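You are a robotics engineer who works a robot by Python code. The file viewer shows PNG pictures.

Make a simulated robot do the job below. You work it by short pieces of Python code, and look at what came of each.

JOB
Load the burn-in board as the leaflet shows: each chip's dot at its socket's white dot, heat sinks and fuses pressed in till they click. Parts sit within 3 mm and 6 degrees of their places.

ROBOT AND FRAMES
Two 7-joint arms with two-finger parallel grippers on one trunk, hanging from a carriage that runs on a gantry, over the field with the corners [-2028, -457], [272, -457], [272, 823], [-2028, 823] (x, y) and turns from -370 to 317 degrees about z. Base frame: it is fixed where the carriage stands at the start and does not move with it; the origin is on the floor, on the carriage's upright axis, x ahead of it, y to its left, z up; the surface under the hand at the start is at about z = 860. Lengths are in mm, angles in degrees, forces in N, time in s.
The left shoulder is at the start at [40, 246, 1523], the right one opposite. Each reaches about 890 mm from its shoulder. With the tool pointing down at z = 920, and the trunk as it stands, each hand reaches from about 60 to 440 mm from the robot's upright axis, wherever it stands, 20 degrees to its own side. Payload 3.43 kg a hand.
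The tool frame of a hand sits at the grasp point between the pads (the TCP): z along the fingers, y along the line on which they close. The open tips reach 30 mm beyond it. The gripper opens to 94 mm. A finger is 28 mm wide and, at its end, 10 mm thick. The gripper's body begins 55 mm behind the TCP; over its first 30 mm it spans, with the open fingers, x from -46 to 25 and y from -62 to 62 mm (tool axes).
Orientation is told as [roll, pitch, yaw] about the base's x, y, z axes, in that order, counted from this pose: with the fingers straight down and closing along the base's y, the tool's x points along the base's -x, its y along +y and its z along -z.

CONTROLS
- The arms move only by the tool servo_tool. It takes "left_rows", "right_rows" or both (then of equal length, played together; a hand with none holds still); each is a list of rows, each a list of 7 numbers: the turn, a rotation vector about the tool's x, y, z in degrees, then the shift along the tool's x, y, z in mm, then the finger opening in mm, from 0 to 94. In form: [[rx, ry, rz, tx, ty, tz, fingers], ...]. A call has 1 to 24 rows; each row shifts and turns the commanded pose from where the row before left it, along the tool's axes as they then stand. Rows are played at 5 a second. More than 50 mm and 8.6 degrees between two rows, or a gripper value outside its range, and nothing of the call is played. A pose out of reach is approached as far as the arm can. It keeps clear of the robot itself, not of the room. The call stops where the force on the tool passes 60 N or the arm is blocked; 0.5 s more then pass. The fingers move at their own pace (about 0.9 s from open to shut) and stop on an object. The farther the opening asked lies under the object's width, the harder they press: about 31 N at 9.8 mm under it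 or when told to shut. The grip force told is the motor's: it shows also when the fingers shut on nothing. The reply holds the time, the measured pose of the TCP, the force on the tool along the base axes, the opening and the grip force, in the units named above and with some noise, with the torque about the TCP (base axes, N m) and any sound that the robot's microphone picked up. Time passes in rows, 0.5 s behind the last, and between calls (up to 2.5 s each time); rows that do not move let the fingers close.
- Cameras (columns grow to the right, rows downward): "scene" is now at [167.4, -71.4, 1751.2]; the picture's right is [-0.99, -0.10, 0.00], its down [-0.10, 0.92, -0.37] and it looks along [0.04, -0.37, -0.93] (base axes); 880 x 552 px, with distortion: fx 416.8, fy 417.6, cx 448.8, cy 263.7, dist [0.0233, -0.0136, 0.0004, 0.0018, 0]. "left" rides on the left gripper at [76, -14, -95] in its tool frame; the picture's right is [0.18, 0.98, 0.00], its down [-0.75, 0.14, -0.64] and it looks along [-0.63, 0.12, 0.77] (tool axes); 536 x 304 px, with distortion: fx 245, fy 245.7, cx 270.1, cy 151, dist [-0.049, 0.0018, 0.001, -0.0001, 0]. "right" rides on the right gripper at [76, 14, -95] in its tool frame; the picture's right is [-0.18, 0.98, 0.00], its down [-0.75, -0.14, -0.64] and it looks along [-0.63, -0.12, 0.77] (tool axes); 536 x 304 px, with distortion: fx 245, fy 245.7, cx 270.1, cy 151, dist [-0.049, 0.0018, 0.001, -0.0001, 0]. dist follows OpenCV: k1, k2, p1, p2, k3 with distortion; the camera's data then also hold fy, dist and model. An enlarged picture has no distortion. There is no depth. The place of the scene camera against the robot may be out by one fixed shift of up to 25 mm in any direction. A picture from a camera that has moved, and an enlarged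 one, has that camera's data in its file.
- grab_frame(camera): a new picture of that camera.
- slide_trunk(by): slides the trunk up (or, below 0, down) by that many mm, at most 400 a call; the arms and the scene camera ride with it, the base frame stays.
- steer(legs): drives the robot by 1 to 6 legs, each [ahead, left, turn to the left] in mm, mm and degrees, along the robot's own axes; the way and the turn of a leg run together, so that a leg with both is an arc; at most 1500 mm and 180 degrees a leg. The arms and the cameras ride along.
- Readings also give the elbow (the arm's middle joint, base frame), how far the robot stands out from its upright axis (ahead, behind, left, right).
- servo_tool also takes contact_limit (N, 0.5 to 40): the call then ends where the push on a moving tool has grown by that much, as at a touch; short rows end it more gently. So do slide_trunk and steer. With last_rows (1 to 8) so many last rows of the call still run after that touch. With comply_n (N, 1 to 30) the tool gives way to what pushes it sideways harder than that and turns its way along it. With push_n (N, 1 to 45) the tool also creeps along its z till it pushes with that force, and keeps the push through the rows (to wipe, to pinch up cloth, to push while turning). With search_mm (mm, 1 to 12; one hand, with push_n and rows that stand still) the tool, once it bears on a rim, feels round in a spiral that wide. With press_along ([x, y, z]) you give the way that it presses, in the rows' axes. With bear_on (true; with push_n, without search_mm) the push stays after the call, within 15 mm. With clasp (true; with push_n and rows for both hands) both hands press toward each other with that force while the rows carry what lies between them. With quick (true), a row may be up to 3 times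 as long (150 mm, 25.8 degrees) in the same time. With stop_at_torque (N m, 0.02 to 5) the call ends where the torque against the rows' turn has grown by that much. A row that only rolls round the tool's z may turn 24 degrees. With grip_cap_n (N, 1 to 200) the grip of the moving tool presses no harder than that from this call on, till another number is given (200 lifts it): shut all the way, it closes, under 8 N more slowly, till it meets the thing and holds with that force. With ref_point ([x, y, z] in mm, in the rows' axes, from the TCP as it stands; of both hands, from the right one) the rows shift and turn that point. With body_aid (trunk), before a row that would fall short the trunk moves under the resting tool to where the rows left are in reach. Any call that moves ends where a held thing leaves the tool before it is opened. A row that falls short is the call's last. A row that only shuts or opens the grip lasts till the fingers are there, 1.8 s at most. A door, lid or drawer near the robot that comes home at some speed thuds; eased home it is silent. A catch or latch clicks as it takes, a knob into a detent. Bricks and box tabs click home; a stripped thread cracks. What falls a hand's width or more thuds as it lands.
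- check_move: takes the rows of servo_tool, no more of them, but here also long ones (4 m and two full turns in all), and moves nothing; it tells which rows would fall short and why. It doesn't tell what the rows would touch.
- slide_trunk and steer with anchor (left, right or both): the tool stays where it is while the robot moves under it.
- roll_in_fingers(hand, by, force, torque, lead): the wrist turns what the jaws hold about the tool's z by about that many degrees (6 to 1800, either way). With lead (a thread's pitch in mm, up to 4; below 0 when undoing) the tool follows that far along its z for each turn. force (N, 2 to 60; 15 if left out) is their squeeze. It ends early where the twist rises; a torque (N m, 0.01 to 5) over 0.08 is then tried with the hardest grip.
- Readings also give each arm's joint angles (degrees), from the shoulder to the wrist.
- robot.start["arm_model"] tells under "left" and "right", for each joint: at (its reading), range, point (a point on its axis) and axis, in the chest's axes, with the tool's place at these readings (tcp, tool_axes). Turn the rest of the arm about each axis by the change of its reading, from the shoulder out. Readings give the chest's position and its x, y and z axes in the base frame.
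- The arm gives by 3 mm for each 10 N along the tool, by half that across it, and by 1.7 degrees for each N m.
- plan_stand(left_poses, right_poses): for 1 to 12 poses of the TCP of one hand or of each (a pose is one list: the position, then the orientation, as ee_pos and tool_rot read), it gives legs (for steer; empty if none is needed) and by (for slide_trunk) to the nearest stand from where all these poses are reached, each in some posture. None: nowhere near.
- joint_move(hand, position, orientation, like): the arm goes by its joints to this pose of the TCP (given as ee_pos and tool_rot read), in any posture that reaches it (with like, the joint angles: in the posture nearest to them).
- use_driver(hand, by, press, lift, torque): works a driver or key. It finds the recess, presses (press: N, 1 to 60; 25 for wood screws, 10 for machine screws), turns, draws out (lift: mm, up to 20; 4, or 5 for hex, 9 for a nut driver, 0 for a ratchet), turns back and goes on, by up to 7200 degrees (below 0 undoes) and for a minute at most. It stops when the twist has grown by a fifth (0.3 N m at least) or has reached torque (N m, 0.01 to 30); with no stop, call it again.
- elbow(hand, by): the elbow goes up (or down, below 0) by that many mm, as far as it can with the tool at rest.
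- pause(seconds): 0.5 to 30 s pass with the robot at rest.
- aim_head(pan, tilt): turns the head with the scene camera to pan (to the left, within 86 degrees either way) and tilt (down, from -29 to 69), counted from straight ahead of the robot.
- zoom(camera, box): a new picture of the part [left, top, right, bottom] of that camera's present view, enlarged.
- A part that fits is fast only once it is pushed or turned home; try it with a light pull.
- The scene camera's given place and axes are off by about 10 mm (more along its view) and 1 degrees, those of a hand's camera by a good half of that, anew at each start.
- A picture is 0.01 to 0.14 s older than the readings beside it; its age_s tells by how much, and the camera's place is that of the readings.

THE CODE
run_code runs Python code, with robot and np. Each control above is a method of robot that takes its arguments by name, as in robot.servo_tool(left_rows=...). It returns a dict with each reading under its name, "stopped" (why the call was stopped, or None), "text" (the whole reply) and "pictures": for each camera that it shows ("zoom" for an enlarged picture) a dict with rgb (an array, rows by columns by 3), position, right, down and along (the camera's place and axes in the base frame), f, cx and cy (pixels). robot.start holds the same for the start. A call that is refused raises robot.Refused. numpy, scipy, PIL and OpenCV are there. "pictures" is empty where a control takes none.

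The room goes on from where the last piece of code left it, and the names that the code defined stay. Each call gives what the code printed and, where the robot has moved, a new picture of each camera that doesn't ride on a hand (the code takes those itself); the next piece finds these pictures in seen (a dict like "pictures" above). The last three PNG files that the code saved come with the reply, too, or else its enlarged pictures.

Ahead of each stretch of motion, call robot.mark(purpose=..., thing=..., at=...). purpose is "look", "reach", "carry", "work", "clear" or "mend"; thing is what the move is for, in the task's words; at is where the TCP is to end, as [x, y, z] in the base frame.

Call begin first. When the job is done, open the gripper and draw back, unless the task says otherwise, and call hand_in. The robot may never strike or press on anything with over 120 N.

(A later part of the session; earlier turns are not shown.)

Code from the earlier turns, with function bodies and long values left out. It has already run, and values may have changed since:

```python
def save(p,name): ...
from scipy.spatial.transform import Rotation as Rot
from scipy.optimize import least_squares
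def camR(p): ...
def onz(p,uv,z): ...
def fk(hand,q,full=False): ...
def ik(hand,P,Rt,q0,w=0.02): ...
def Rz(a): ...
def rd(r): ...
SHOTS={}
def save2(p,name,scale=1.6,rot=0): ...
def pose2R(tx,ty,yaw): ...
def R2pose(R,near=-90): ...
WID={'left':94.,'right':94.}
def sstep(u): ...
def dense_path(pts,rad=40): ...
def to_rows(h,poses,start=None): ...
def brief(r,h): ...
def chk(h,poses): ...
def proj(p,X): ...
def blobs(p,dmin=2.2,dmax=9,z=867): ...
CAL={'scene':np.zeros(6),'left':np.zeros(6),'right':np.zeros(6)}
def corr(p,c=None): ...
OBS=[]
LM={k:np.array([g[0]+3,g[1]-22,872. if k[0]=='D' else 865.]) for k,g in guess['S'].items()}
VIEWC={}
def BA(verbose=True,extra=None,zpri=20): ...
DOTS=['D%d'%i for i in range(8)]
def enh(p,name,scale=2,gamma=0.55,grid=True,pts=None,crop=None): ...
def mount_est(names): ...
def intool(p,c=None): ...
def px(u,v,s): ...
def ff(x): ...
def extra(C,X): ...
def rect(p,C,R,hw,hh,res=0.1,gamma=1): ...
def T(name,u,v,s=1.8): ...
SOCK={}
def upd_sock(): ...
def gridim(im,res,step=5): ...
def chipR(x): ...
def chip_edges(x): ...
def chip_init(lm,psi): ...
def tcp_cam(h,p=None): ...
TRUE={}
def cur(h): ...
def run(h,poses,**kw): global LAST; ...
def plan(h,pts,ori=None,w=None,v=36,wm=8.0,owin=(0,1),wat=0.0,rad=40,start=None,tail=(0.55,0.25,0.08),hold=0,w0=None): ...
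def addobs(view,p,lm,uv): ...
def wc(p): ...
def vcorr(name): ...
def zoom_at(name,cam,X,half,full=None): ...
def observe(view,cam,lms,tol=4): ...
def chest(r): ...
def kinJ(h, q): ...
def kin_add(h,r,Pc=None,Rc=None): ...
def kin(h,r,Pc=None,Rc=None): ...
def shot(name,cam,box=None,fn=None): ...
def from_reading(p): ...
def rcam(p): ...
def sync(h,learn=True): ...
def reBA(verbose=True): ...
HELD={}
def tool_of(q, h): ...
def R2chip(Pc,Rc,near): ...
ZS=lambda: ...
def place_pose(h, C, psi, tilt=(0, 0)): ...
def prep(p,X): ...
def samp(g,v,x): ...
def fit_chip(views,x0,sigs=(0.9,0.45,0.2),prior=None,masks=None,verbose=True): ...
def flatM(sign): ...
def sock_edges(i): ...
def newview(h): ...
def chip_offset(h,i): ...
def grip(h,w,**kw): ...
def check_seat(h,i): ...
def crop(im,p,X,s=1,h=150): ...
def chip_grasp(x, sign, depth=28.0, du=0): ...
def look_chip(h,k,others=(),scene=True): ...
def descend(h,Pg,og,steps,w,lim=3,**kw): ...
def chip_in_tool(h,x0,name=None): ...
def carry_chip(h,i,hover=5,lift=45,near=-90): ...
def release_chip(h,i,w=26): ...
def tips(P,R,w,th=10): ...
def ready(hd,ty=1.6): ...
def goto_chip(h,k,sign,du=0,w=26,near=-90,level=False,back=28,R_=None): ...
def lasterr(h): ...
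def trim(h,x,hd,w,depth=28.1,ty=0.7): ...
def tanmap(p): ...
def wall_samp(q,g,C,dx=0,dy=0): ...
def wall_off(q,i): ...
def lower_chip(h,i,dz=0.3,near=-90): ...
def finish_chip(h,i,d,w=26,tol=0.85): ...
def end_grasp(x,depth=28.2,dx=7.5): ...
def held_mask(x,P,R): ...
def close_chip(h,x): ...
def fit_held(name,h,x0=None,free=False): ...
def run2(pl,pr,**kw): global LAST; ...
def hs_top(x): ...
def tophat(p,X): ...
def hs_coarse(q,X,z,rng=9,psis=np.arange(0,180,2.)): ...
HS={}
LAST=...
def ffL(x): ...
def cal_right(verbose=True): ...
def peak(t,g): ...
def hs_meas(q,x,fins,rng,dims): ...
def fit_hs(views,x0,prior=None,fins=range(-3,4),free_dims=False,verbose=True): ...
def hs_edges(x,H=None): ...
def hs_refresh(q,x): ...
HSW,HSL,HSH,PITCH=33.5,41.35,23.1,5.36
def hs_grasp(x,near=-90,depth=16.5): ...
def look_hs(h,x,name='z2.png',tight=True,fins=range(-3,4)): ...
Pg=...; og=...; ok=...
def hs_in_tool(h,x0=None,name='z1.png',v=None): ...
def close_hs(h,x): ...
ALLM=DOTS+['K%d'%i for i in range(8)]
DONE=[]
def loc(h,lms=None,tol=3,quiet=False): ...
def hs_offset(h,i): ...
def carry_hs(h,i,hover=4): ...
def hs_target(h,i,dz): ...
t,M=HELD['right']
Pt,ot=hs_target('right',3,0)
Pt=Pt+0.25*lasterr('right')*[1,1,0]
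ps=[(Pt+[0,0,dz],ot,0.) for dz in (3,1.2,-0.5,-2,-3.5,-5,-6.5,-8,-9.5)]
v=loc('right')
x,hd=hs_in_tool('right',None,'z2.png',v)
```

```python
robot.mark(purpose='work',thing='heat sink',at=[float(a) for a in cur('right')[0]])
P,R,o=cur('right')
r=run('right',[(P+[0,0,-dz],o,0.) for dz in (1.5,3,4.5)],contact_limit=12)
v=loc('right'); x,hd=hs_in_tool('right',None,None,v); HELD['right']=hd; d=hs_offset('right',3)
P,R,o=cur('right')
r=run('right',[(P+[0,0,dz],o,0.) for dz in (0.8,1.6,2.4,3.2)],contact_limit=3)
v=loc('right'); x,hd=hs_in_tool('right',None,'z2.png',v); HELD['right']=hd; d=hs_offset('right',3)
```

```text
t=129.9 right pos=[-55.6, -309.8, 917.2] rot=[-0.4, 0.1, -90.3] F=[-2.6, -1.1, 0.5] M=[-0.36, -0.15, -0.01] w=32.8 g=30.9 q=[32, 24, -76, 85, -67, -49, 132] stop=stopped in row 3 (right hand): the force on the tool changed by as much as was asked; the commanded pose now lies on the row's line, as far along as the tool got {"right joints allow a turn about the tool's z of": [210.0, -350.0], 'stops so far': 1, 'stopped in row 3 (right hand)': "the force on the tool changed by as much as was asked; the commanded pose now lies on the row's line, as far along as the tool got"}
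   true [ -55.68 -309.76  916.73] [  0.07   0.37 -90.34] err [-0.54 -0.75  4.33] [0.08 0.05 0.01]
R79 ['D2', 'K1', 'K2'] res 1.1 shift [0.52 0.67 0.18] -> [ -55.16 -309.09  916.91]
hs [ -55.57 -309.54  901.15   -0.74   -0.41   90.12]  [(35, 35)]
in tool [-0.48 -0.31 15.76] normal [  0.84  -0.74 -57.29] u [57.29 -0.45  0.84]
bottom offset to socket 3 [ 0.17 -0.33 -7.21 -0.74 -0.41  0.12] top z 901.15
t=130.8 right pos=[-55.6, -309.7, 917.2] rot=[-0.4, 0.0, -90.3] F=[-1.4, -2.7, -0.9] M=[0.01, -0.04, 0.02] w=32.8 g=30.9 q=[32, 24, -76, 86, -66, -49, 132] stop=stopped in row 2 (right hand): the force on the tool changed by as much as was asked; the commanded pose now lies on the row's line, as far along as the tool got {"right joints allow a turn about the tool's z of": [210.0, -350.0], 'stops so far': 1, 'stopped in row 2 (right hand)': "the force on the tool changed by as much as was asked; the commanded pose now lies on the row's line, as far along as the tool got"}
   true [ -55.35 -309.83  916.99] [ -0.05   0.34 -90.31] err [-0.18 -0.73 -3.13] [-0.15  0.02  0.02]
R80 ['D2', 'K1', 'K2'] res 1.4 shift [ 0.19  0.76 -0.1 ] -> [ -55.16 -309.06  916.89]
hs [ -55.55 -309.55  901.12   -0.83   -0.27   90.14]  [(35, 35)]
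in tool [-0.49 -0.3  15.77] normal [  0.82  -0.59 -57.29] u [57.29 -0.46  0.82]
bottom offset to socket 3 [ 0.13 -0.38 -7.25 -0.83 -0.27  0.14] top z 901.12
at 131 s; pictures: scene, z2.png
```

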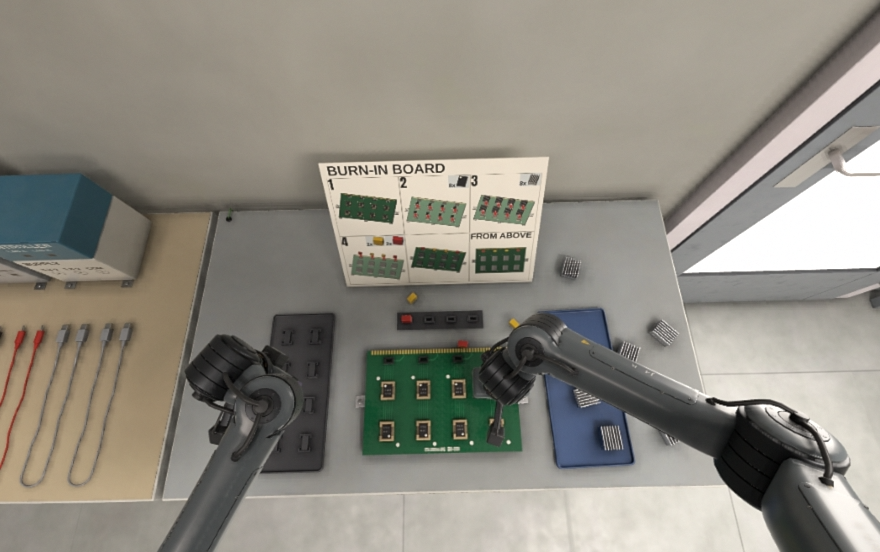

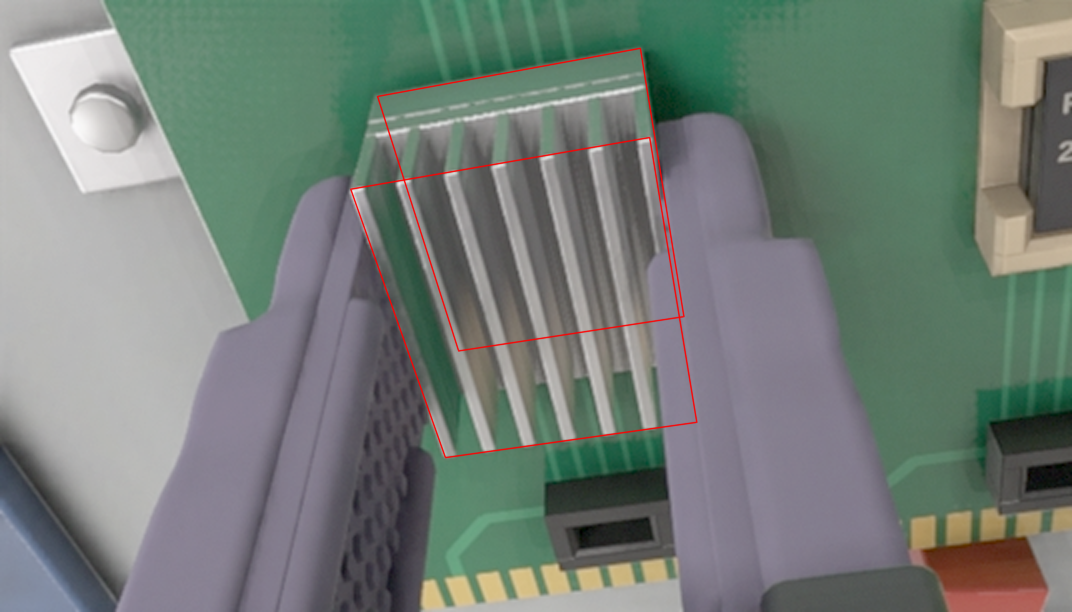

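```python
def release_hs(h,i):
    robot.mark(purpose='clear',thing='heat sink',at=[float(a) for a in cur(h)[0]]); grip(h,48); DONE.append(i)
def fetch_hs(h,k,near=-90):
    x=HS[k]; Pg,og=hs_grasp(x,near); P,R,o=cur(h); pre=Pg+[0,0,24]
    ps=plan(h,[np.r_[P[:2],952],np.r_[pre[:2],952],pre],ori=og,v=42,owin=(.1,.9),rad=24); c=chk(h,ps)
    if 'every row is in reach' not in c['text']: return None
    robot.mark(purpose='reach',thing='heat sink',at=[float(a) for a in Pg]); r=run(h,ps)
    v,x,ok=look_hs(h,x)
    if not ok: print('heat sink not found as expected'); return None
    Pg,og=hs_grasp(x,near)
    r=descend(h,Pg+0.4*lasterr(h),og,(19,14,9,5,2,0.5,0),48)
    v,x,ok=look_hs(h,x,'z1.png'); P,R,o=cur(h); t=R.T@(x[:3]-P); print('in tool',t)
    if not ok or r['stopped'] or abs(t[1])>2.5 or abs(t[0])>4 or abs(t[2]-16.5)>2.5: print('not ready'); return None
    return x if close_hs(h,x) else None
release_hs('right',3)
P,R,o=cur('right')
chk('right',plan('right',[np.r_[P[:2],960],[160,-310,960],[160,-310,917]],v=42,rad=24))
chk('right',plan('right',[np.r_[P[:2],960],[160,-233,960],[160,-233,917]],v=42,rad=24))
print(fk('left',LAST['left_joint angles'],True)[2]@chest(LAST)[1].T+chest(LAST)[0])
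```

```text
t=131.6 right pos=[-54.3, -308.4, 915.5] rot=[-0.3, 0.4, -90.3] F=[0.6, -0.6, 0.1] M=[0.0, -0.04, -0.01] w=48.0 g=0.2 q=[32, 24, -76, 85, -67, -48, 133] stop=None {'left_mean force': [-0.5, -0.17, 0.0], 'right_mean force': [-0.51, -1.09, -0.03], "right joints allow a turn about the tool's z of": [210.0, -350.0], 'stops so far': 1}
   true [ -54.6  -308.49  916.26] [  0.45   0.3  -90.33] err [ 0.56  0.57 -0.63] [ 0.46 -0.01 -0.  ]
every row is in reach
every row is in reach
[[ 216.95  -34.96 1524.99]
 [ 289.92  -37.1  1524.98]
 [ 321.66  -21.61 1429.66]
 [ 384.77  -13.52 1199.09]
 [ 270.37 -273.79 1182.28]
 [ 331.18 -319.33 1200.47]
 [ 331.2  -319.32 1145.47]]
at 132 s; pictures: scene
```

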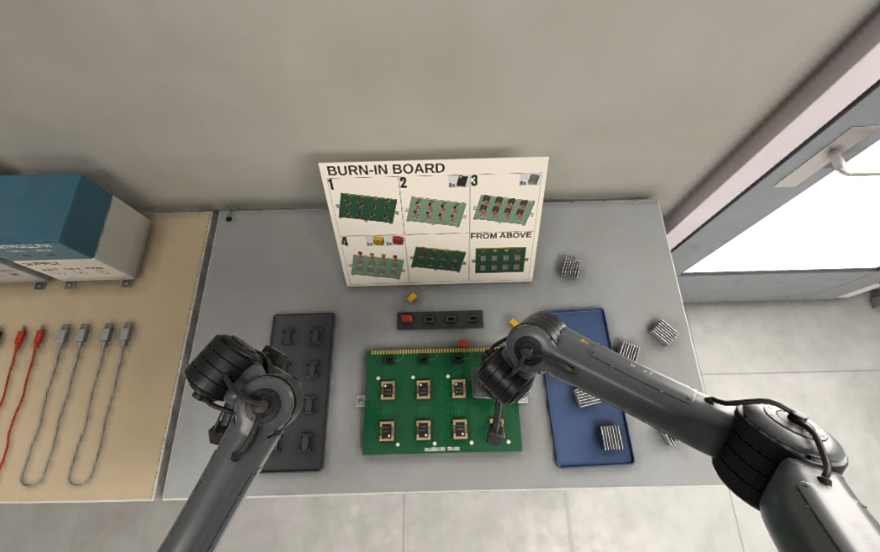

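```python
def fetch_hs(h,k,near=-90,pl=None,depth=16.5):
    x=HS[k]; Pg,og=hs_grasp(x,near,depth); P,R,o=cur(h); pre=Pg+[0,0,24]
    ps=plan(h,[np.r_[P[:2],952],np.r_[pre[:2],952],pre],ori=og,v=42,owin=(.1,.9),rad=24); c=chk(h,ps)
    if 'every row is in reach' not in c['text']: return None
    robot.mark(purpose='reach',thing='heat sink',at=[float(a) for a in Pg]); r=run(h,ps) if pl is None else run2(pl,ps)
    if r['stopped']: return None
    v,x,ok=look_hs(h,x)
    if not ok: print('heat sink not found as expected'); return None
    Pg,og=hs_grasp(x,near,depth)
    r=descend(h,Pg+0.4*lasterr(h),og,(19,14,9,5,2,0.5,0),48)
    v,x,ok=look_hs(h,x,'z1.png'); P,R,o=cur(h); t=R.T@(x[:3]-P); print('in tool',t)
    if not ok or r['stopped'] or abs(t[1])>2.5 or abs(t[0])>4 or abs(t[2]-depth)>2.5: print('not ready'); return None
    return x if close_hs(h,x) else None
def press_hs(h,i):
    t,M=HELD[h]; HELD[h]=(t,Rot.from_matrix([M,flatM(1)]).mean().as_matrix())
    Pt,ot=hs_target(h,i,0); Pt=Pt+0.25*lasterr(h)*[1,1,0]; g=cur(h)[0][2]-Pt[2]
    robot.mark(purpose='work',thing='heat sink',at=[float(a) for a in Pt-[0,0,7.2]])
    ps=[(Pt+[0,0,dz],ot,0.) for dz in (3,1.2,-0.8,-3,-5.2,-7.2,-9,-10.5,-12,-13.5) if dz<g-1]
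    r=run(h,ps,contact_limit=12); heard=r.get('heard')
    v=loc(h); x,hd=hs_in_tool(h,None,'z3.png',v); HELD[h]=hd; d=hs_offset(h,i)
    if not heard or d[2]>-6.3: print('NOT HOME',heard); return False
    P,R,o=cur(h); r=run(h,[(P+[0,0,dz],o,0.) for dz in (0.8,1.6,2.4,3.2)],contact_limit=3)
    v=loc(h); x,hd=hs_in_tool(h,None,'z3.png',v); HELD[h]=hd; d=hs_offset(h,i)
    ok=bool(r['stopped']) and d[2]<-6.3; print('holds' if ok else 'PULLED FREE'); return ok
sync('left'); P,R,o=cur('left'); pl=plan('left',[P+[60,0,0]],v=12); c=chk('left',pl)
x=fetch_hs('right',3,pl=pl if 'every row' in c['text'] else None)
if x is not None: d=carry_hs('right',0)
```

```text
every row is in reach
every row is in reach
t=133.6 left pos=[390.5, -318.9, 1009.3] rot=[0.0, -0.1, -120.2] F=[0.3, -0.8, -0.4] M=[0.01, 0.01, 0.02] w=33.2 g=0.1 q=[-13, 10, -2, 108, 65, -101, -89] stop=None {"left joints allow a turn about the tool's z of": [150.0, -40.0], "right joints allow a turn about the tool's z of": [240.0, -320.0], 'stops so far': 1}
   true [ 391.78 -319.68 1009.24] [  -0.03   -0.02 -120.24] err [ 0.24  0.27 -0.91] [-0.01 -0.   -0.02]
t=133.6 right pos=[-205.1, -349.5, 929.2] rot=[-0.2, 0.0, -88.2] F=[0.0, -0.5, 0.1] M=[-0.02, 0.0, 0.0] w=48.0 g=0.0 q=[34, 42, -71, 88, -62, -38, 116] stop=None {"left joints allow a turn about the tool's z of": [150.0, -40.0], "right joints allow a turn about the tool's z of": [240.0, -320.0], 'stops so far': 1}
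   true [-204.9  -350.4   927.98] [ -0.08   0.26 -88.23] err [-1.38 -0.48  1.08] [-0.08  0.26 -0.04]
hs [-205.33 -350.32  886.72   -0.64   -0.3    92.07]  [(49, 49)]
score 0.94 moved by [-1.8  -0.4   0.32 -0.64 -0.3   0.27]
t=135.4 right pos=[-203.4, -350.9, 903.1] rot=[0.1, -0.1, -87.8] F=[-0.2, 0.0, -0.2] M=[0.03, 0.0, 0.04] w=48.0 g=0.0 q=[32, 40, -72, 83, -58, -37, 111] stop=None {"right joints allow a turn about the tool's z of": [220.0, -320.0], 'stops so far': 1}
   true [-203.91 -351.35  903.26] [ -0.1   -0.14 -87.77] err [ 1.97 -0.84 -0.39] [-0.1  -0.14  0.16]
hs [-204.46 -350.78  886.19   -0.66   -0.15   92.01]  [(49, 49)]
score 0.89 moved by [ 0.87 -0.46 -0.53 -0.02  0.16 -0.07]
in tool [ 0.62 -0.57 17.07]
t=136.4 right pos=[-203.6, -350.8, 903.0] rot=[0.1, -0.1, -87.8] F=[1.1, -0.5, -0.7] M=[-0.03, 0.0, 0.03] w=32.9 g=31.0 q=[32, 40, -72, 83, -58, -37, 111] stop=None {'left_mean force': [0.34, 0.03, -0.23], 'right_mean force': [0.06, 0.02, 0.1], "right joints allow a turn about the tool's z of": [220.0, -320.0], 'stops so far': 1}
   true [-204.   -351.34  903.26] [ -0.1   -0.13 -87.77] err [-0.09  0.01 -0.01] [-0.    0.01 -0.  ]
hs [-204.19 -350.74  886.15   -0.8    -0.48   92.27]  [(35, 35)]
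in tool [ 0.64 -0.2  17.1 ] normal [  0.72  -0.32 -57.29] u [57.3  -0.03  0.72]
held
every row is in reach
t=139.6 right pos=[159.3, -307.7, 928.1] rot=[-0.2, 0.9, -89.8] F=[0.7, 0.0, 0.2] M=[-0.02, 0.0, 0.02] w=32.9 g=31.0 q=[39, -11, -83, 53, -66, -48, 138] stop=None {"right joints allow a turn about the tool's z of": [60.0, -350.0], 'stops so far': 1}
   true [ 159.32 -308.64  927.66] [  0.89   0.25 -89.79] err [-1.28  1.92 -1.79] [ 0.17 -0.07  0.25]
R84 ['D2', 'K1', 'K2'] res 1.3 shift [-0.3  -0.    0.77] -> [ 159.02 -308.64  928.44]
hs [ 158.76 -307.72  911.37    0.1    -0.03   90.26]  [(35, 35)]
in tool [ 0.66 -0.17 17.08] normal [  0.79  -0.32 -57.29] u [57.29 -0.07  0.79]
bottom offset to socket 0 [-1.52  2.03  3.    0.1  -0.03  0.26] top z 911.37
at 140 s; pictures: scene, z1.png, z2.png, r.png
```

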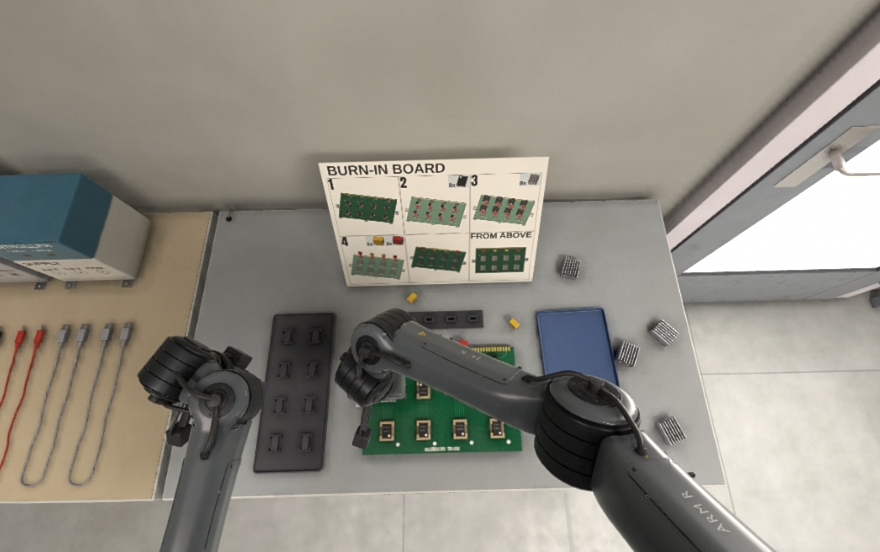

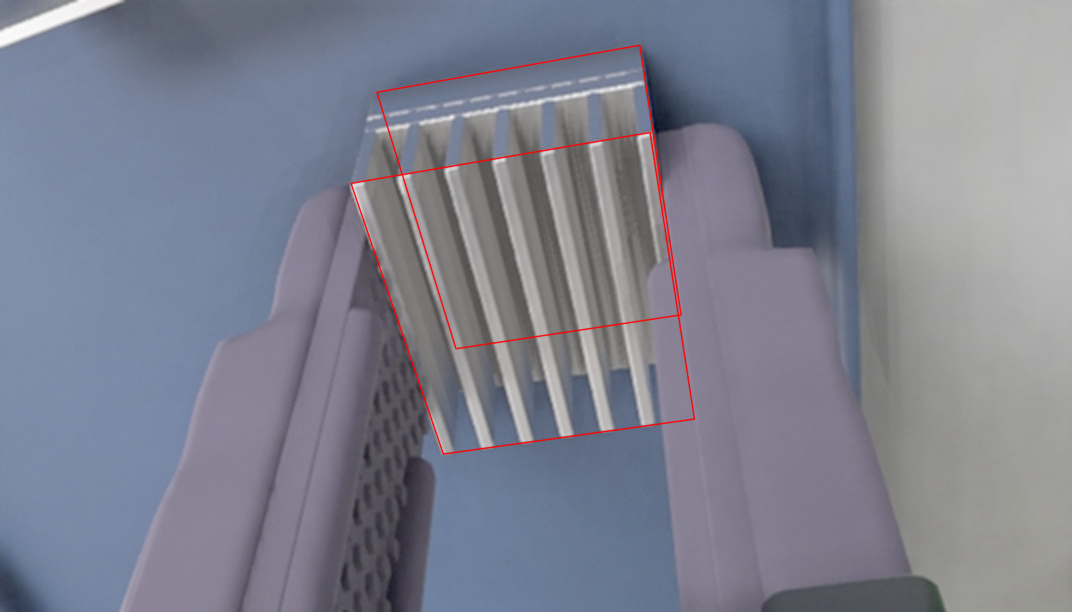

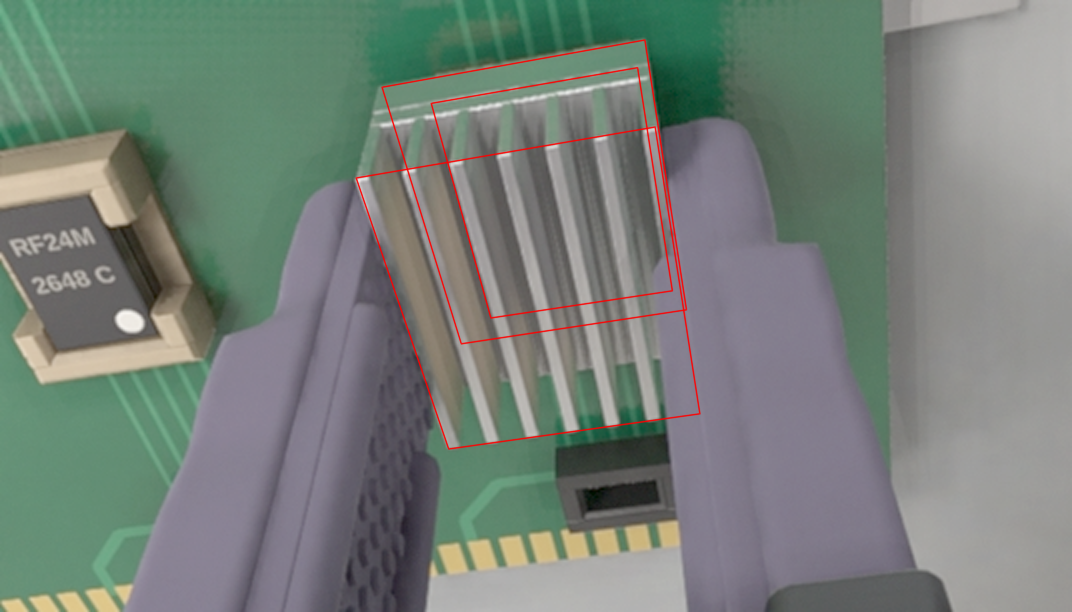

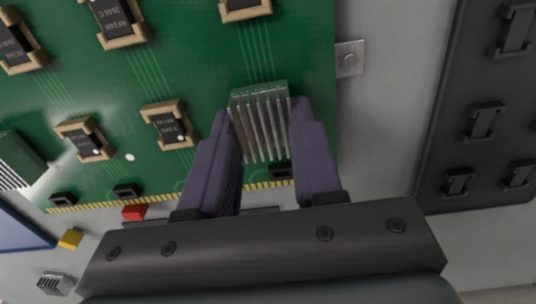

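```python
ok=press_hs('right',0)
```

```text
t=142.0 right pos=[160.6, -309.1, 918.2] rot=[-0.1, 0.1, -90.3] F=[-0.6, 1.3, -0.7] M=[0.0, -0.05, -0.02] w=32.9 g=30.8 q=[38, -11, -84, 51, -63, -48, 136] stop=stopped in row 9 (right hand): the force on the tool changed by as much as was asked; the commanded pose now lies on the row's line, as far along as the tool got {"right joints allow a turn about the tool's z of": [60.0, -350.0], 'heard': 'snap', 'stops so far': 1, 'stopped in row 9 (right hand)': "the force on the tool changed by as much as was asked; the commanded pose now lies on the row's line, as far along as the tool got"}
   true [ 160.08 -309.78  917.46] [  0.21   0.13 -90.32] err [-0.11  0.22  5.52] [-0.18 -0.03 -0.29]
R85 ['D2', 'K1', 'K2'] res 1.3 shift [ 0.01 -0.43  0.87] -> [ 160.09 -310.21  918.33]
hs [ 159.83 -309.41  901.3    -0.73   -0.44   89.77]  [(35, 35)]
in tool [ 0.74 -0.22 17.03] normal [  0.92  -0.6  -57.29] u [57.29 -0.09  0.92]
bottom offset to socket 0 [-0.3   0.   -7.06 -0.73 -0.44 -0.23] top z 901.30
t=143.1 right pos=[160.6, -309.1, 918.2] rot=[-0.1, 0.1, -90.3] F=[-1.2, -0.4, -0.1] M=[-0.03, 0.0, 0.0] w=32.9 g=31.1 q=[38, -11, -83, 51, -63, -48, 136] stop=stopped in row 3 (right hand): the force on the tool changed by as much as was asked; the commanded pose now lies on the row's line, as far along as the tool got {"right joints allow a turn about the tool's z of": [60.0, -350.0], 'stops so far': 1, 'stopped in row 3 (right hand)': "the force on the tool changed by as much as was asked; the commanded pose now lies on the row's line, as far along as the tool got"}
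   true [ 161.04 -310.1   918.2 ] [  0.17   0.09 -90.32] err [ 0.95  0.11 -3.33] [-0.01 -0.07  0.  ]
R86 ['D2', 'K1', 'K2'] res 1.1 shift [-0.65  0.11  0.52] -> [ 160.38 -309.99  918.72]
hs [ 160.14 -309.21  901.65   -0.77   -0.24   89.79]  [(35, 35)]
in tool [ 0.72 -0.21 17.08] normal [  0.94  -0.37 -57.29] u [57.29 -0.13  0.94]
bottom offset to socket 0 [-0.06  0.18 -6.72 -0.77 -0.24 -0.21] top z 901.65
holds
at 143 s; pictures: scene, z3.png
```

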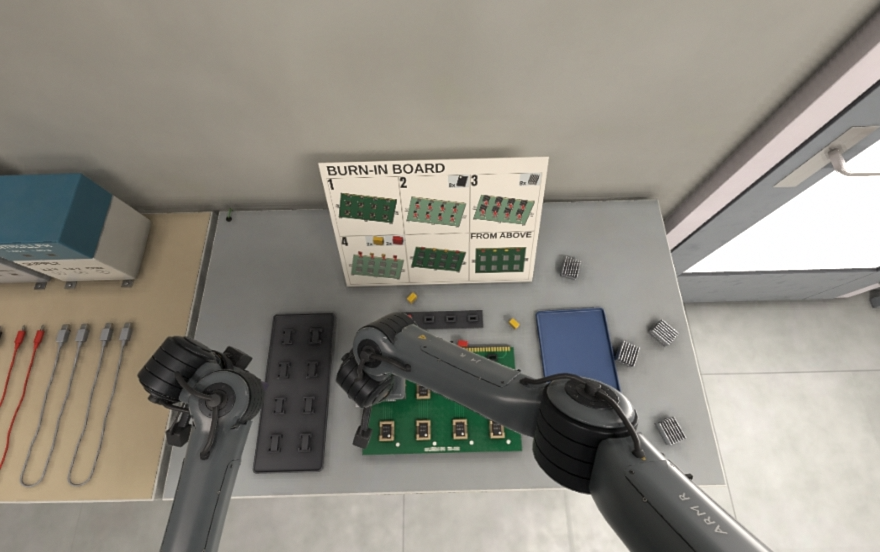

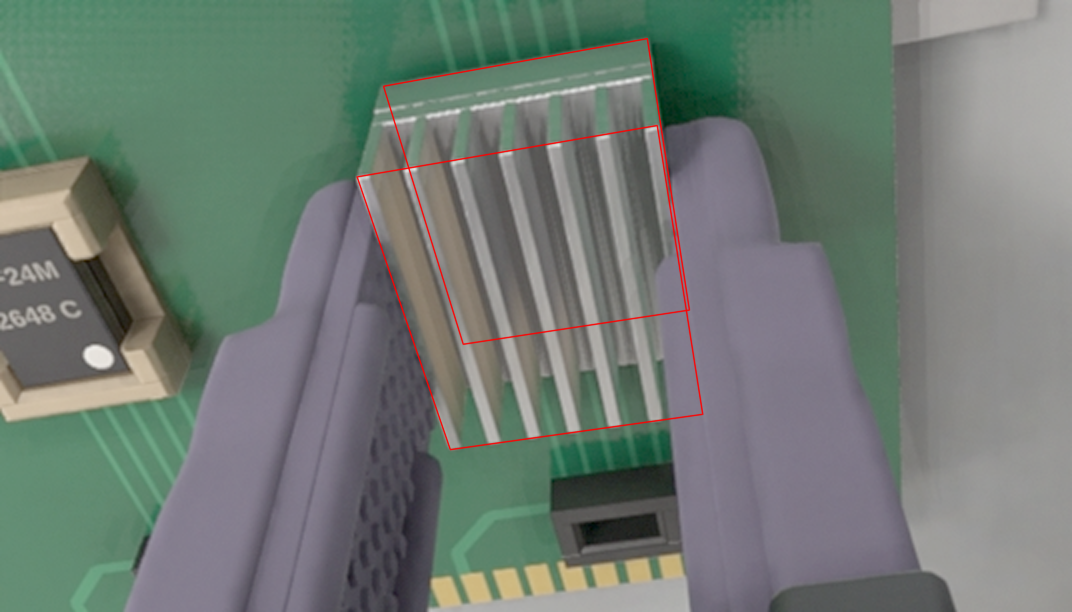

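```python
release_hs('right',0)
x=fetch_hs('right',6)
if x is not None:
    d=carry_hs('right',2)
    if d is not None and np.abs(d[:2]).max()<3.5 and d[2]>1.2: ok=press_hs('right',2)
```

```text
t=144.0 right pos=[161.4, -309.7, 918.5] rot=[-0.1, 0.1, -90.3] F=[0.5, 0.5, -0.9] M=[-0.01, -0.02, 0.01] w=47.9 g=0.1 q=[38, -12, -83, 51, -63, -48, 136] stop=None {'left_mean force': [-0.05, -0.26, 0.08], 'right_mean force': [-0.6, 0.06, -0.3], "right joints allow a turn about the tool's z of": [60.0, -350.0], 'stops so far': 1}
   true [ 162.12 -309.85  918.44] [  0.23   0.06 -90.29] err [ 1.74  0.14 -0.28] [ 0.06 -0.06  0.06]
every row is in reach
t=147.3 right pos=[-273.5, -214.6, 927.4] rot=[0.0, 0.0, -88.3] F=[0.7, 0.4, 0.0] M=[0.01, -0.01, -0.02] w=47.9 g=0.2 q=[24, 62, -80, 107, -44, -38, 112] stop=None {"right joints allow a turn about the tool's z of": [70.0, -300.0], 'stops so far': 1}
   true [-274.25 -215.43  927.54] [  0.03   0.07 -88.38] err [-0.67 -3.13  0.64] [ 0.03  0.07 -0.19]
hs [-274.71 -212.84  886.59   -0.73   -0.29   92.09]  [(49, 49)]
score 0.93 moved by [-1.13 -0.55  0.19 -0.73 -0.29  0.28]
t=148.9 right pos=[-275.3, -212.8, 903.6] rot=[-0.2, 0.1, -87.9] F=[0.2, -0.5, 0.9] M=[0.0, 0.0, -0.01] w=47.9 g=0.1 q=[22, 60, -80, 103, -40, -38, 108] stop=None {"right joints allow a turn about the tool's z of": [70.0, -300.0], 'stops so far': 1}
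   true [-276.16 -212.59  903.38] [  0.04   0.14 -87.94] err [-1.18  1.25  0.04] [ 0.04  0.14 -0.03]
hs [-274.7  -213.34  886.14   -0.68   -0.15   91.98]  [(49, 49)]
score 0.92 moved by [ 0.01 -0.5  -0.45  0.05  0.14 -0.11]
in tool [-0.82  1.48 17.24]
t=149.9 right pos=[-275.0, -212.7, 903.6] rot=[-0.1, 0.1, -87.5] F=[-0.6, 0.6, -0.7] M=[-0.01, 0.02, 0.01] w=33.1 g=30.8 q=[22, 60, -81, 103, -40, -38, 108] stop=None {'left_mean force': [-0.03, -0.29, -0.11], 'right_mean force': [-0.26, 0.22, 0.25], "right joints allow a turn about the tool's z of": [70.0, -300.0], 'stops so far': 1}
   true [-275.31 -211.92  903.42] [  0.07   0.08 -87.47] err [0.86 0.67 0.03] [ 0.03 -0.07  0.47]
hs [-275.54 -213.23  886.03   -0.78   -0.24   92.77]  [(35, 35)]
in tool [-1.32 -0.27 17.39] normal [  0.87  -0.28 -57.29] u [57.29 -0.24  0.87]
held
every row is in reach
t=153.1 right pos=[17.0, -309.6, 930.9] rot=[-0.1, 0.9, -90.1] F=[-0.5, -0.8, -0.3] M=[-0.01, 0.02, 0.02] w=33.1 g=30.8 q=[39, 13, -83, 80, -71, -46, 144] stop=None {"right joints allow a turn about the tool's z of": [190.0, -350.0], 'stops so far': 1}
   true [  17.08 -309.36  931.55] [  0.83   0.13 -90.22] err [ 0.3  -0.85  1.78] [-0.04 -0.15  0.02]
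R90 ['D1', 'K1'] res 0.4 shift [ 0.18  0.21 -0.16] -> [  17.26 -309.15  931.39]
hs [  16.99 -310.11  914.12   -0.09   -0.48   90.07]  [(35, 35)]
in tool [-1.21 -0.22 17.26] normal [  0.93  -0.62 -57.29] u [57.29 -0.28  0.94]
bottom offset to socket 2 [ 0.76 -0.57  5.75 -0.09 -0.48  0.07] top z 914.12
t=155.4 right pos=[15.5, -307.6, 918.3] rot=[0.0, 0.2, -90.7] F=[2.1, 0.6, 0.2] M=[-0.03, -0.01, 0.01] w=33.1 g=31.1 q=[38, 14, -84, 78, -67, -46, 141] stop=stopped in row 9 (right hand): the force on the tool changed by as much as was asked; the commanded pose now lies on the row's line, as far along as the tool got {"right joints allow a turn about the tool's z of": [190.0, -350.0], 'heard': 'snap', 'stops so far': 1, 'stopped in row 9 (right hand)': "the force on the tool changed by as much as was asked; the commanded pose now lies on the row's line, as far along as the tool got"}
   true [  15.62 -309.16  918.  ] [  0.19   0.06 -90.67] err [-1.2  -0.45  5.87] [-0.27 -0.24 -0.53]
R91 ['D1', 'K1'] res 0.7 shift [ 1.19  0.47 -0.13] -> [  16.81 -308.69  917.88]
hs [  16.56 -309.74  900.61   -0.76   -0.52   89.63]  [(35, 35)]
in tool [-1.12 -0.23 17.26] normal [  0.98  -0.56 -57.29] u [57.29 -0.26  0.98]
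bottom offset to socket 2 [ 0.35 -0.48 -7.75 -0.76 -0.52 -0.37] top z 900.61
t=156.4 right pos=[15.4, -307.6, 918.3] rot=[0.1, 0.2, -90.7] F=[2.2, -0.5, 0.1] M=[-0.01, -0.07, 0.02] w=33.1 g=31.5 q=[38, 14, -84, 78, -67, -46, 141] stop=stopped in row 2 (right hand): the force on the tool changed by as much as was asked; the commanded pose now lies on the row's line, as far along as the tool got {"right joints allow a turn about the tool's z of": [190.0, -350.0], 'stops so far': 1, 'stopped in row 2 (right hand)': "the force on the tool changed by as much as was asked; the commanded pose now lies on the row's line, as far along as the tool got"}
   true [  15.75 -309.16  918.15] [  0.19   0.02 -90.64] err [-1.06 -0.47 -2.93] [-0.03 -0.01 -0.01]
R92 ['D1', 'K1'] res 0.7 shift [ 0.98  0.51 -0.2 ] -> [  16.73 -308.65  917.95]
hs [  16.49 -309.78  900.58   -0.8    -0.35   89.68]  [(35, 35)]
in tool [-1.19 -0.23 17.36] normal [  1.02  -0.37 -57.29] u [57.29 -0.29  1.02]
bottom offset to socket 2 [ 0.21 -0.53 -7.78 -0.8  -0.35 -0.32] top z 900.58
holds
at 156 s; pictures: scene, z2.png, r.png, z3.png
```

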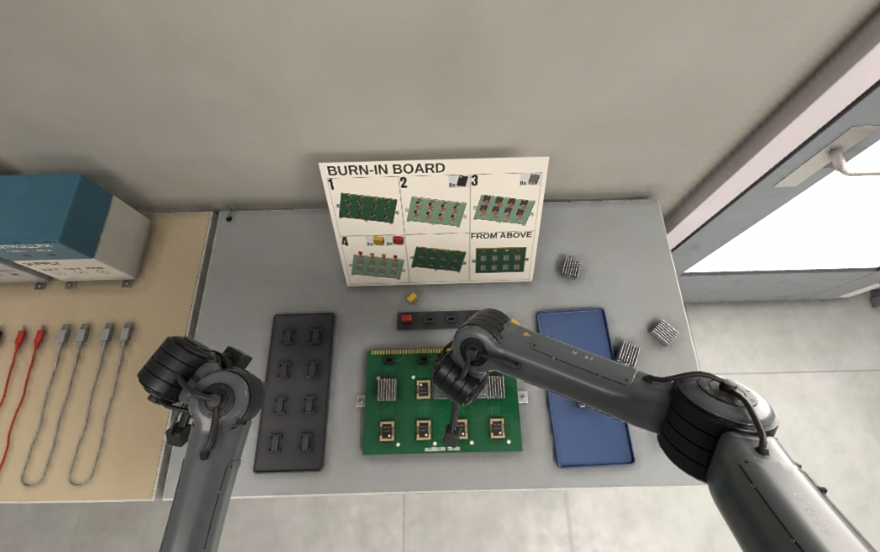

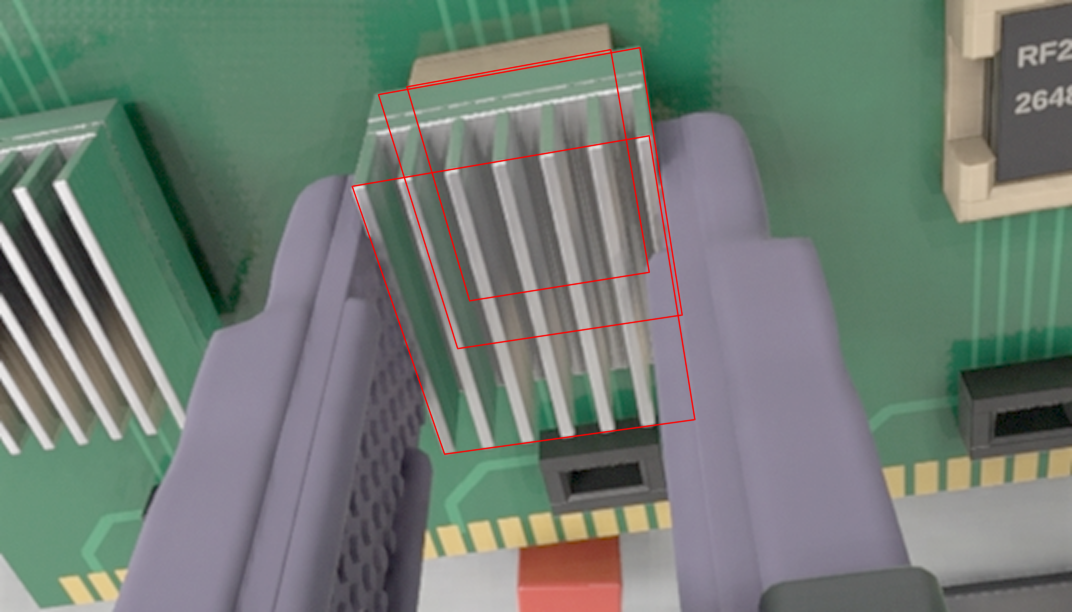

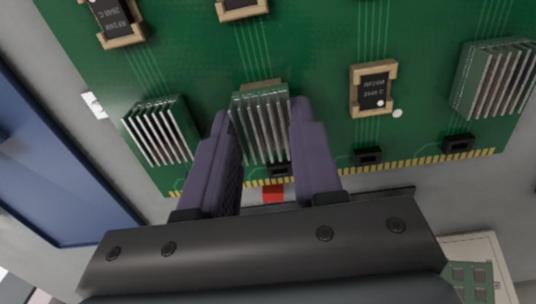

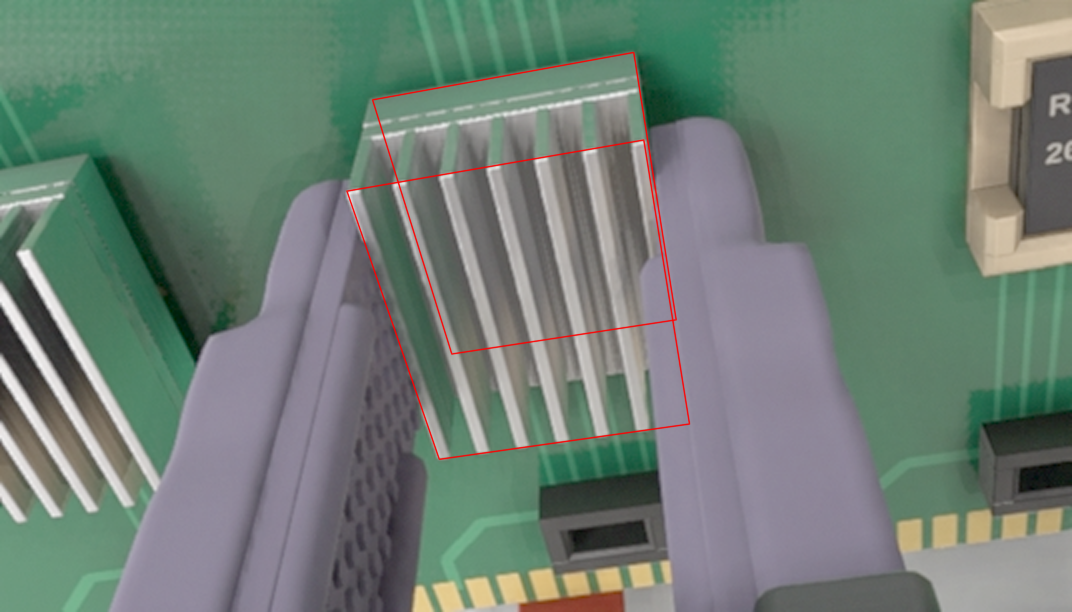

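```python
release_hs('right',2)
x=fetch_hs('right',4)
if x is not None:
    d=carry_hs('right',1,hover=5)
```

```text
t=157.3 right pos=[17.0, -309.0, 919.8] rot=[-0.6, 0.2, -90.4] F=[0.6, 0.3, 0.6] M=[0.01, -0.03, 0.03] w=48.2 g=0.1 q=[38, 13, -84, 78, -68, -47, 141] stop=None {'left_mean force': [0.25, 0.15, 0.17], 'right_mean force': [1.0, 0.17, -0.33], "right joints allow a turn about the tool's z of": [190.0, -350.0], 'stops so far': 1}
   true [  15.43 -308.95  918.43] [  0.23   0.59 -90.54] err [-1.29 -0.3   0.49] [0.01 0.59 0.06]
every row is in reach
t=160.4 right pos=[-239.8, -290.2, 926.2] rot=[-0.2, 0.1, -168.6] F=[-0.1, 0.1, -0.9] M=[0.01, 0.01, 0.0] w=48.2 g=0.1 q=[-8, 24, -8, 95, -72, -67, 160] stop=None {"right joints allow a turn about the tool's z of": [160.0, -360.0], 'stops so far': 1}
   true [-239.63 -290.28  926.24] [   0.25   -0.07 -168.63] err [-0.29 -1.33 -0.66] [ 0.25 -0.07  0.23]
hs [-239.73 -290.03  886.32   -0.54    0.39   11.4 ]  [(49, 49)]
score 0.92 moved by [-0.4  -1.08 -0.08 -0.54  0.39  0.25]
t=162.1 right pos=[-238.7, -290.1, 903.7] rot=[0.2, 0.0, -168.6] F=[0.5, -0.1, -0.3] M=[-0.02, 0.01, 0.0] w=48.2 g=0.1 q=[-10, 24, -10, 92, -61, -65, 150] stop=None {"right joints allow a turn about the tool's z of": [140.0, -360.0], 'stops so far': 1}
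   true [-237.6  -290.15  903.1 ] [  -0.22   -0.03 -168.66] err [2.25 0.41 0.55] [-0.22 -0.03 -0.05]
hs [-238.9  -290.58  885.95   -0.46    0.28   11.43]  [(49, 49)]
score 0.92 moved by [ 0.83 -0.55 -0.36  0.08 -0.11  0.03]
in tool [-1.36  0.09 17.15]
t=163.1 right pos=[-238.7, -290.2, 903.7] rot=[0.2, 0.0, -168.6] F=[-0.1, 0.5, 0.2] M=[0.03, 0.01, 0.01] w=33.2 g=31.3 q=[-10, 24, -10, 92, -61, -65, 150] stop=None {'left_mean force': [0.04, 0.25, 0.1], 'right_mean force': [-0.23, -0.22, -0.05], "right joints allow a turn about the tool's z of": [140.0, -360.0], 'stops so far': 1}
   true [-238.41 -290.41  903.16] [  -0.24    0.   -168.69] err [-0.82 -0.25  0.06] [-0.02  0.04 -0.03]
hs [-239.64 -290.6   886.05   -0.66    0.33   11.44]  [(35, 35)]
in tool [-1.22 -0.12 17.11] normal [  0.4   -0.34 -57.3 ] u [57.3  -0.13  0.4 ]
held
every row is in reach
t=167.0 right pos=[86.9, -308.0, 929.7] rot=[-0.2, 0.5, -90.0] F=[-0.9, -0.6, -1.3] M=[-0.05, 0.03, 0.01] w=33.2 g=30.8 q=[14, -1, -48, 73, -58, -78, 103] stop=None {"right joints allow a turn about the tool's z of": [160.0, -360.0], 'stops so far': 1}
   true [  86.91 -308.56  929.77] [  0.54   0.27 -90.01] err [-1.66 -0.05 -0.72] [ 0.14 -0.07  0.12]
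R96 ['D3'] res 0.2 shift [-0.31  0.47 -0.1 ] -> [  86.6  -308.09  929.66]
hs [  86.35 -309.06  912.57   -0.3    -0.2    90.13]  [(35, 35)]
in tool [-1.14 -0.17 17.09] normal [  0.87  -0.48 -57.29] u [57.29 -0.16  0.87]
bottom offset to socket 1 [-1.92  0.44  4.2  -0.3  -0.2   0.13] top z 912.57
at 167 s; pictures: scene, z1.png, z2.png, r.png
```

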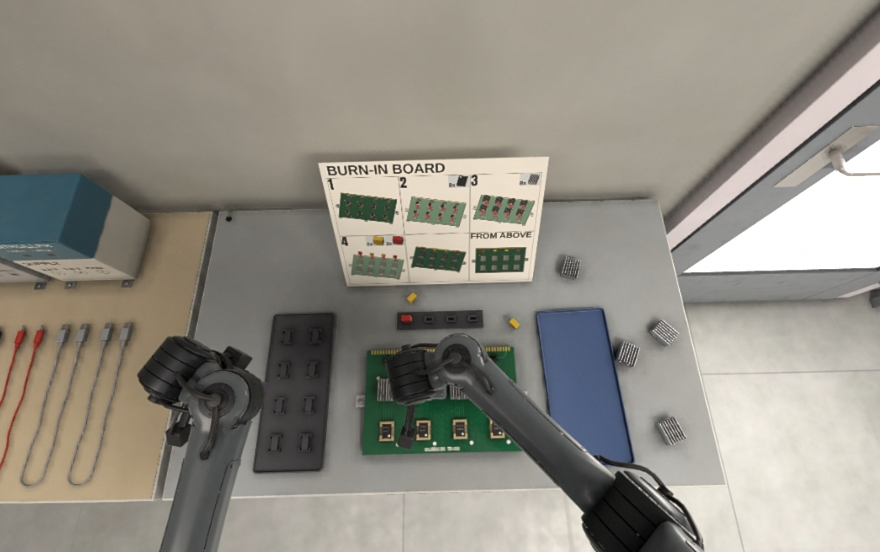

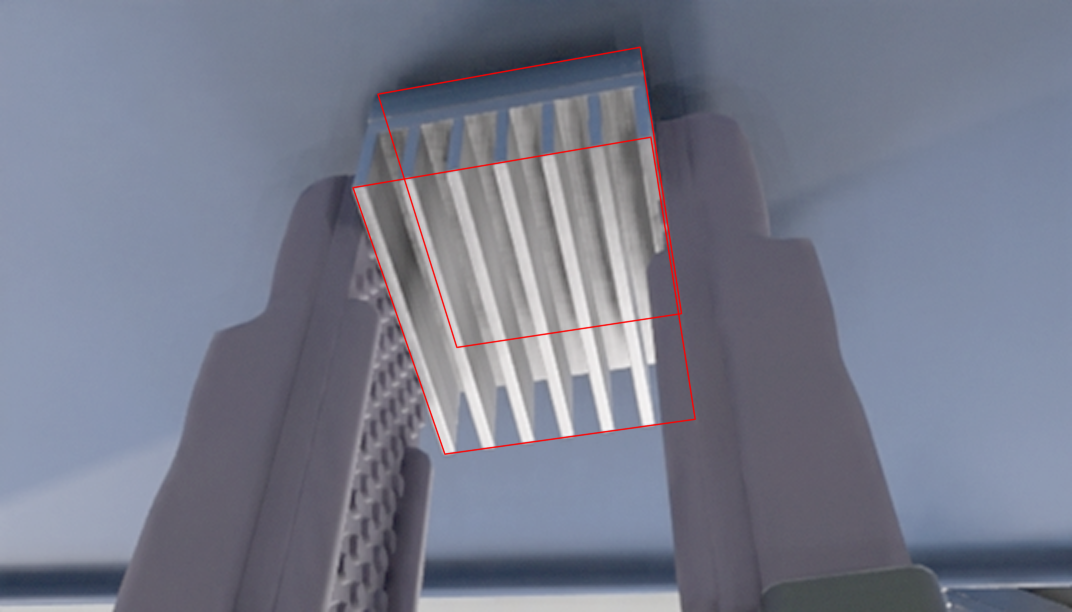

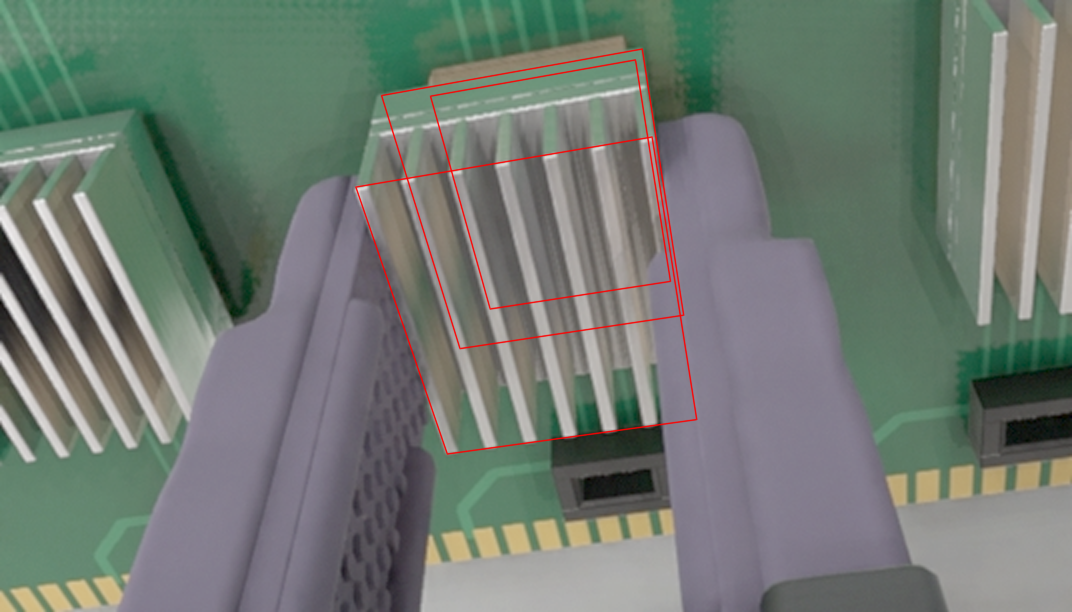

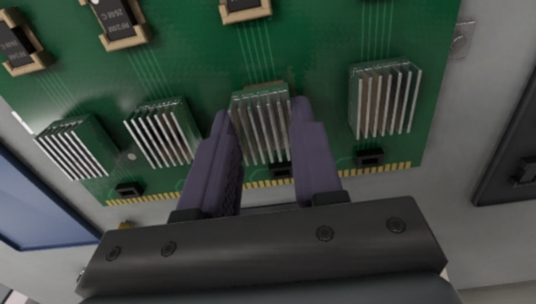

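```python
c=onz(vcorr('R96h'),[px(431,71,2),px(623,38,2)],LM['D0'][2]); print(c,c.mean(0)-SOCK[1])
c2=onz(vcorr('R90h'),[px(415,59,2),px(609,25,2)],LM['D0'][2]); print(c2,c2.mean(0)-SOCK[2])
e=(c.mean(0)-SOCK[1]-(c2.mean(0)-SOCK[2]))*[1,1,0]; print(e)
if np.abs(e).max()<1.5:
    TRUE['right']=(TRUE['right'][0]-0.5*e,TRUE['right'][1])
    ok=press_hs('right',1)
```

```text
[[  73.92 -292.47  875.57]
 [ 100.67 -292.67  875.57]] [-1.05 17.04 -9.83]
[[   3.21 -291.99  875.57]
 [  30.3  -292.26  875.57]] [ 0.33 17.44 -9.83]
[-1.39 -0.4   0.  ]
t=169.6 right pos=[88.8, -308.9, 917.9] rot=[-0.1, 0.3, -90.0] F=[-0.2, -0.1, -0.9] M=[-0.01, -0.01, -0.01] w=33.2 g=31.4 q=[15, 0, -51, 71, -54, -75, 102] stop=stopped in row 10 (right hand): the force on the tool changed by as much as was asked; the commanded pose now lies on the row's line, as far along as the tool got {"right joints allow a turn about the tool's z of": [160.0, -360.0], 'heard': 'snap', 'stops so far': 1, 'stopped in row 10 (right hand)': "the force on the tool changed by as much as was asked; the commanded pose now lies on the row's line, as far along as the tool got"}
   true [  88.36 -309.13  917.86] [  0.28   0.07 -89.97] err [ 0.19 -0.51  5.9 ] [-0.15 -0.16  0.11]
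R97 no dots
hs [  88.12 -310.19  900.63   -0.81   -0.13   90.15]  [(35, 35)]
in tool [-1.15 -0.22 17.22] normal [  1.1   -0.2  -57.29] u [57.29 -0.12  1.1 ]
bottom offset to socket 1 [-0.18 -0.91 -7.73 -0.81 -0.13  0.15] top z 900.63
t=170.6 right pos=[88.8, -308.9, 917.9] rot=[-0.1, 0.3, -90.0] F=[-0.6, 0.0, -0.6] M=[-0.03, 0.0, -0.01] w=33.2 g=30.9 q=[15, 0, -51, 71, -54, -75, 102] stop=stopped in row 2 (right hand): the force on the tool changed by as much as was asked; the commanded pose now lies on the row's line, as far along as the tool got {"right joints allow a turn about the tool's z of": [160.0, -360.0], 'stops so far': 1, 'stopped in row 2 (right hand)': "the force on the tool changed by as much as was asked; the commanded pose now lies on the row's line, as far along as the tool got"}
   true [  88.08 -309.12  917.52] [  0.3    0.09 -89.98] err [-0.29  0.01 -3.54] [ 0.01  0.02 -0.01]
R98 ['D3'] res 0.2 shift [-0.46  0.35  0.1 ] -> [  87.62 -308.78  917.63]
hs [  87.34 -309.86  900.39   -0.8    -0.34   90.12]  [(35, 35)]
in tool [-1.18 -0.24 17.24] normal [  1.11  -0.46 -57.29] u [57.29 -0.13  1.11]
bottom offset to socket 1 [-0.87 -0.57 -7.98 -0.8  -0.34  0.12] top z 900.39
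holds
at 171 s; pictures: scene, z3.png
```

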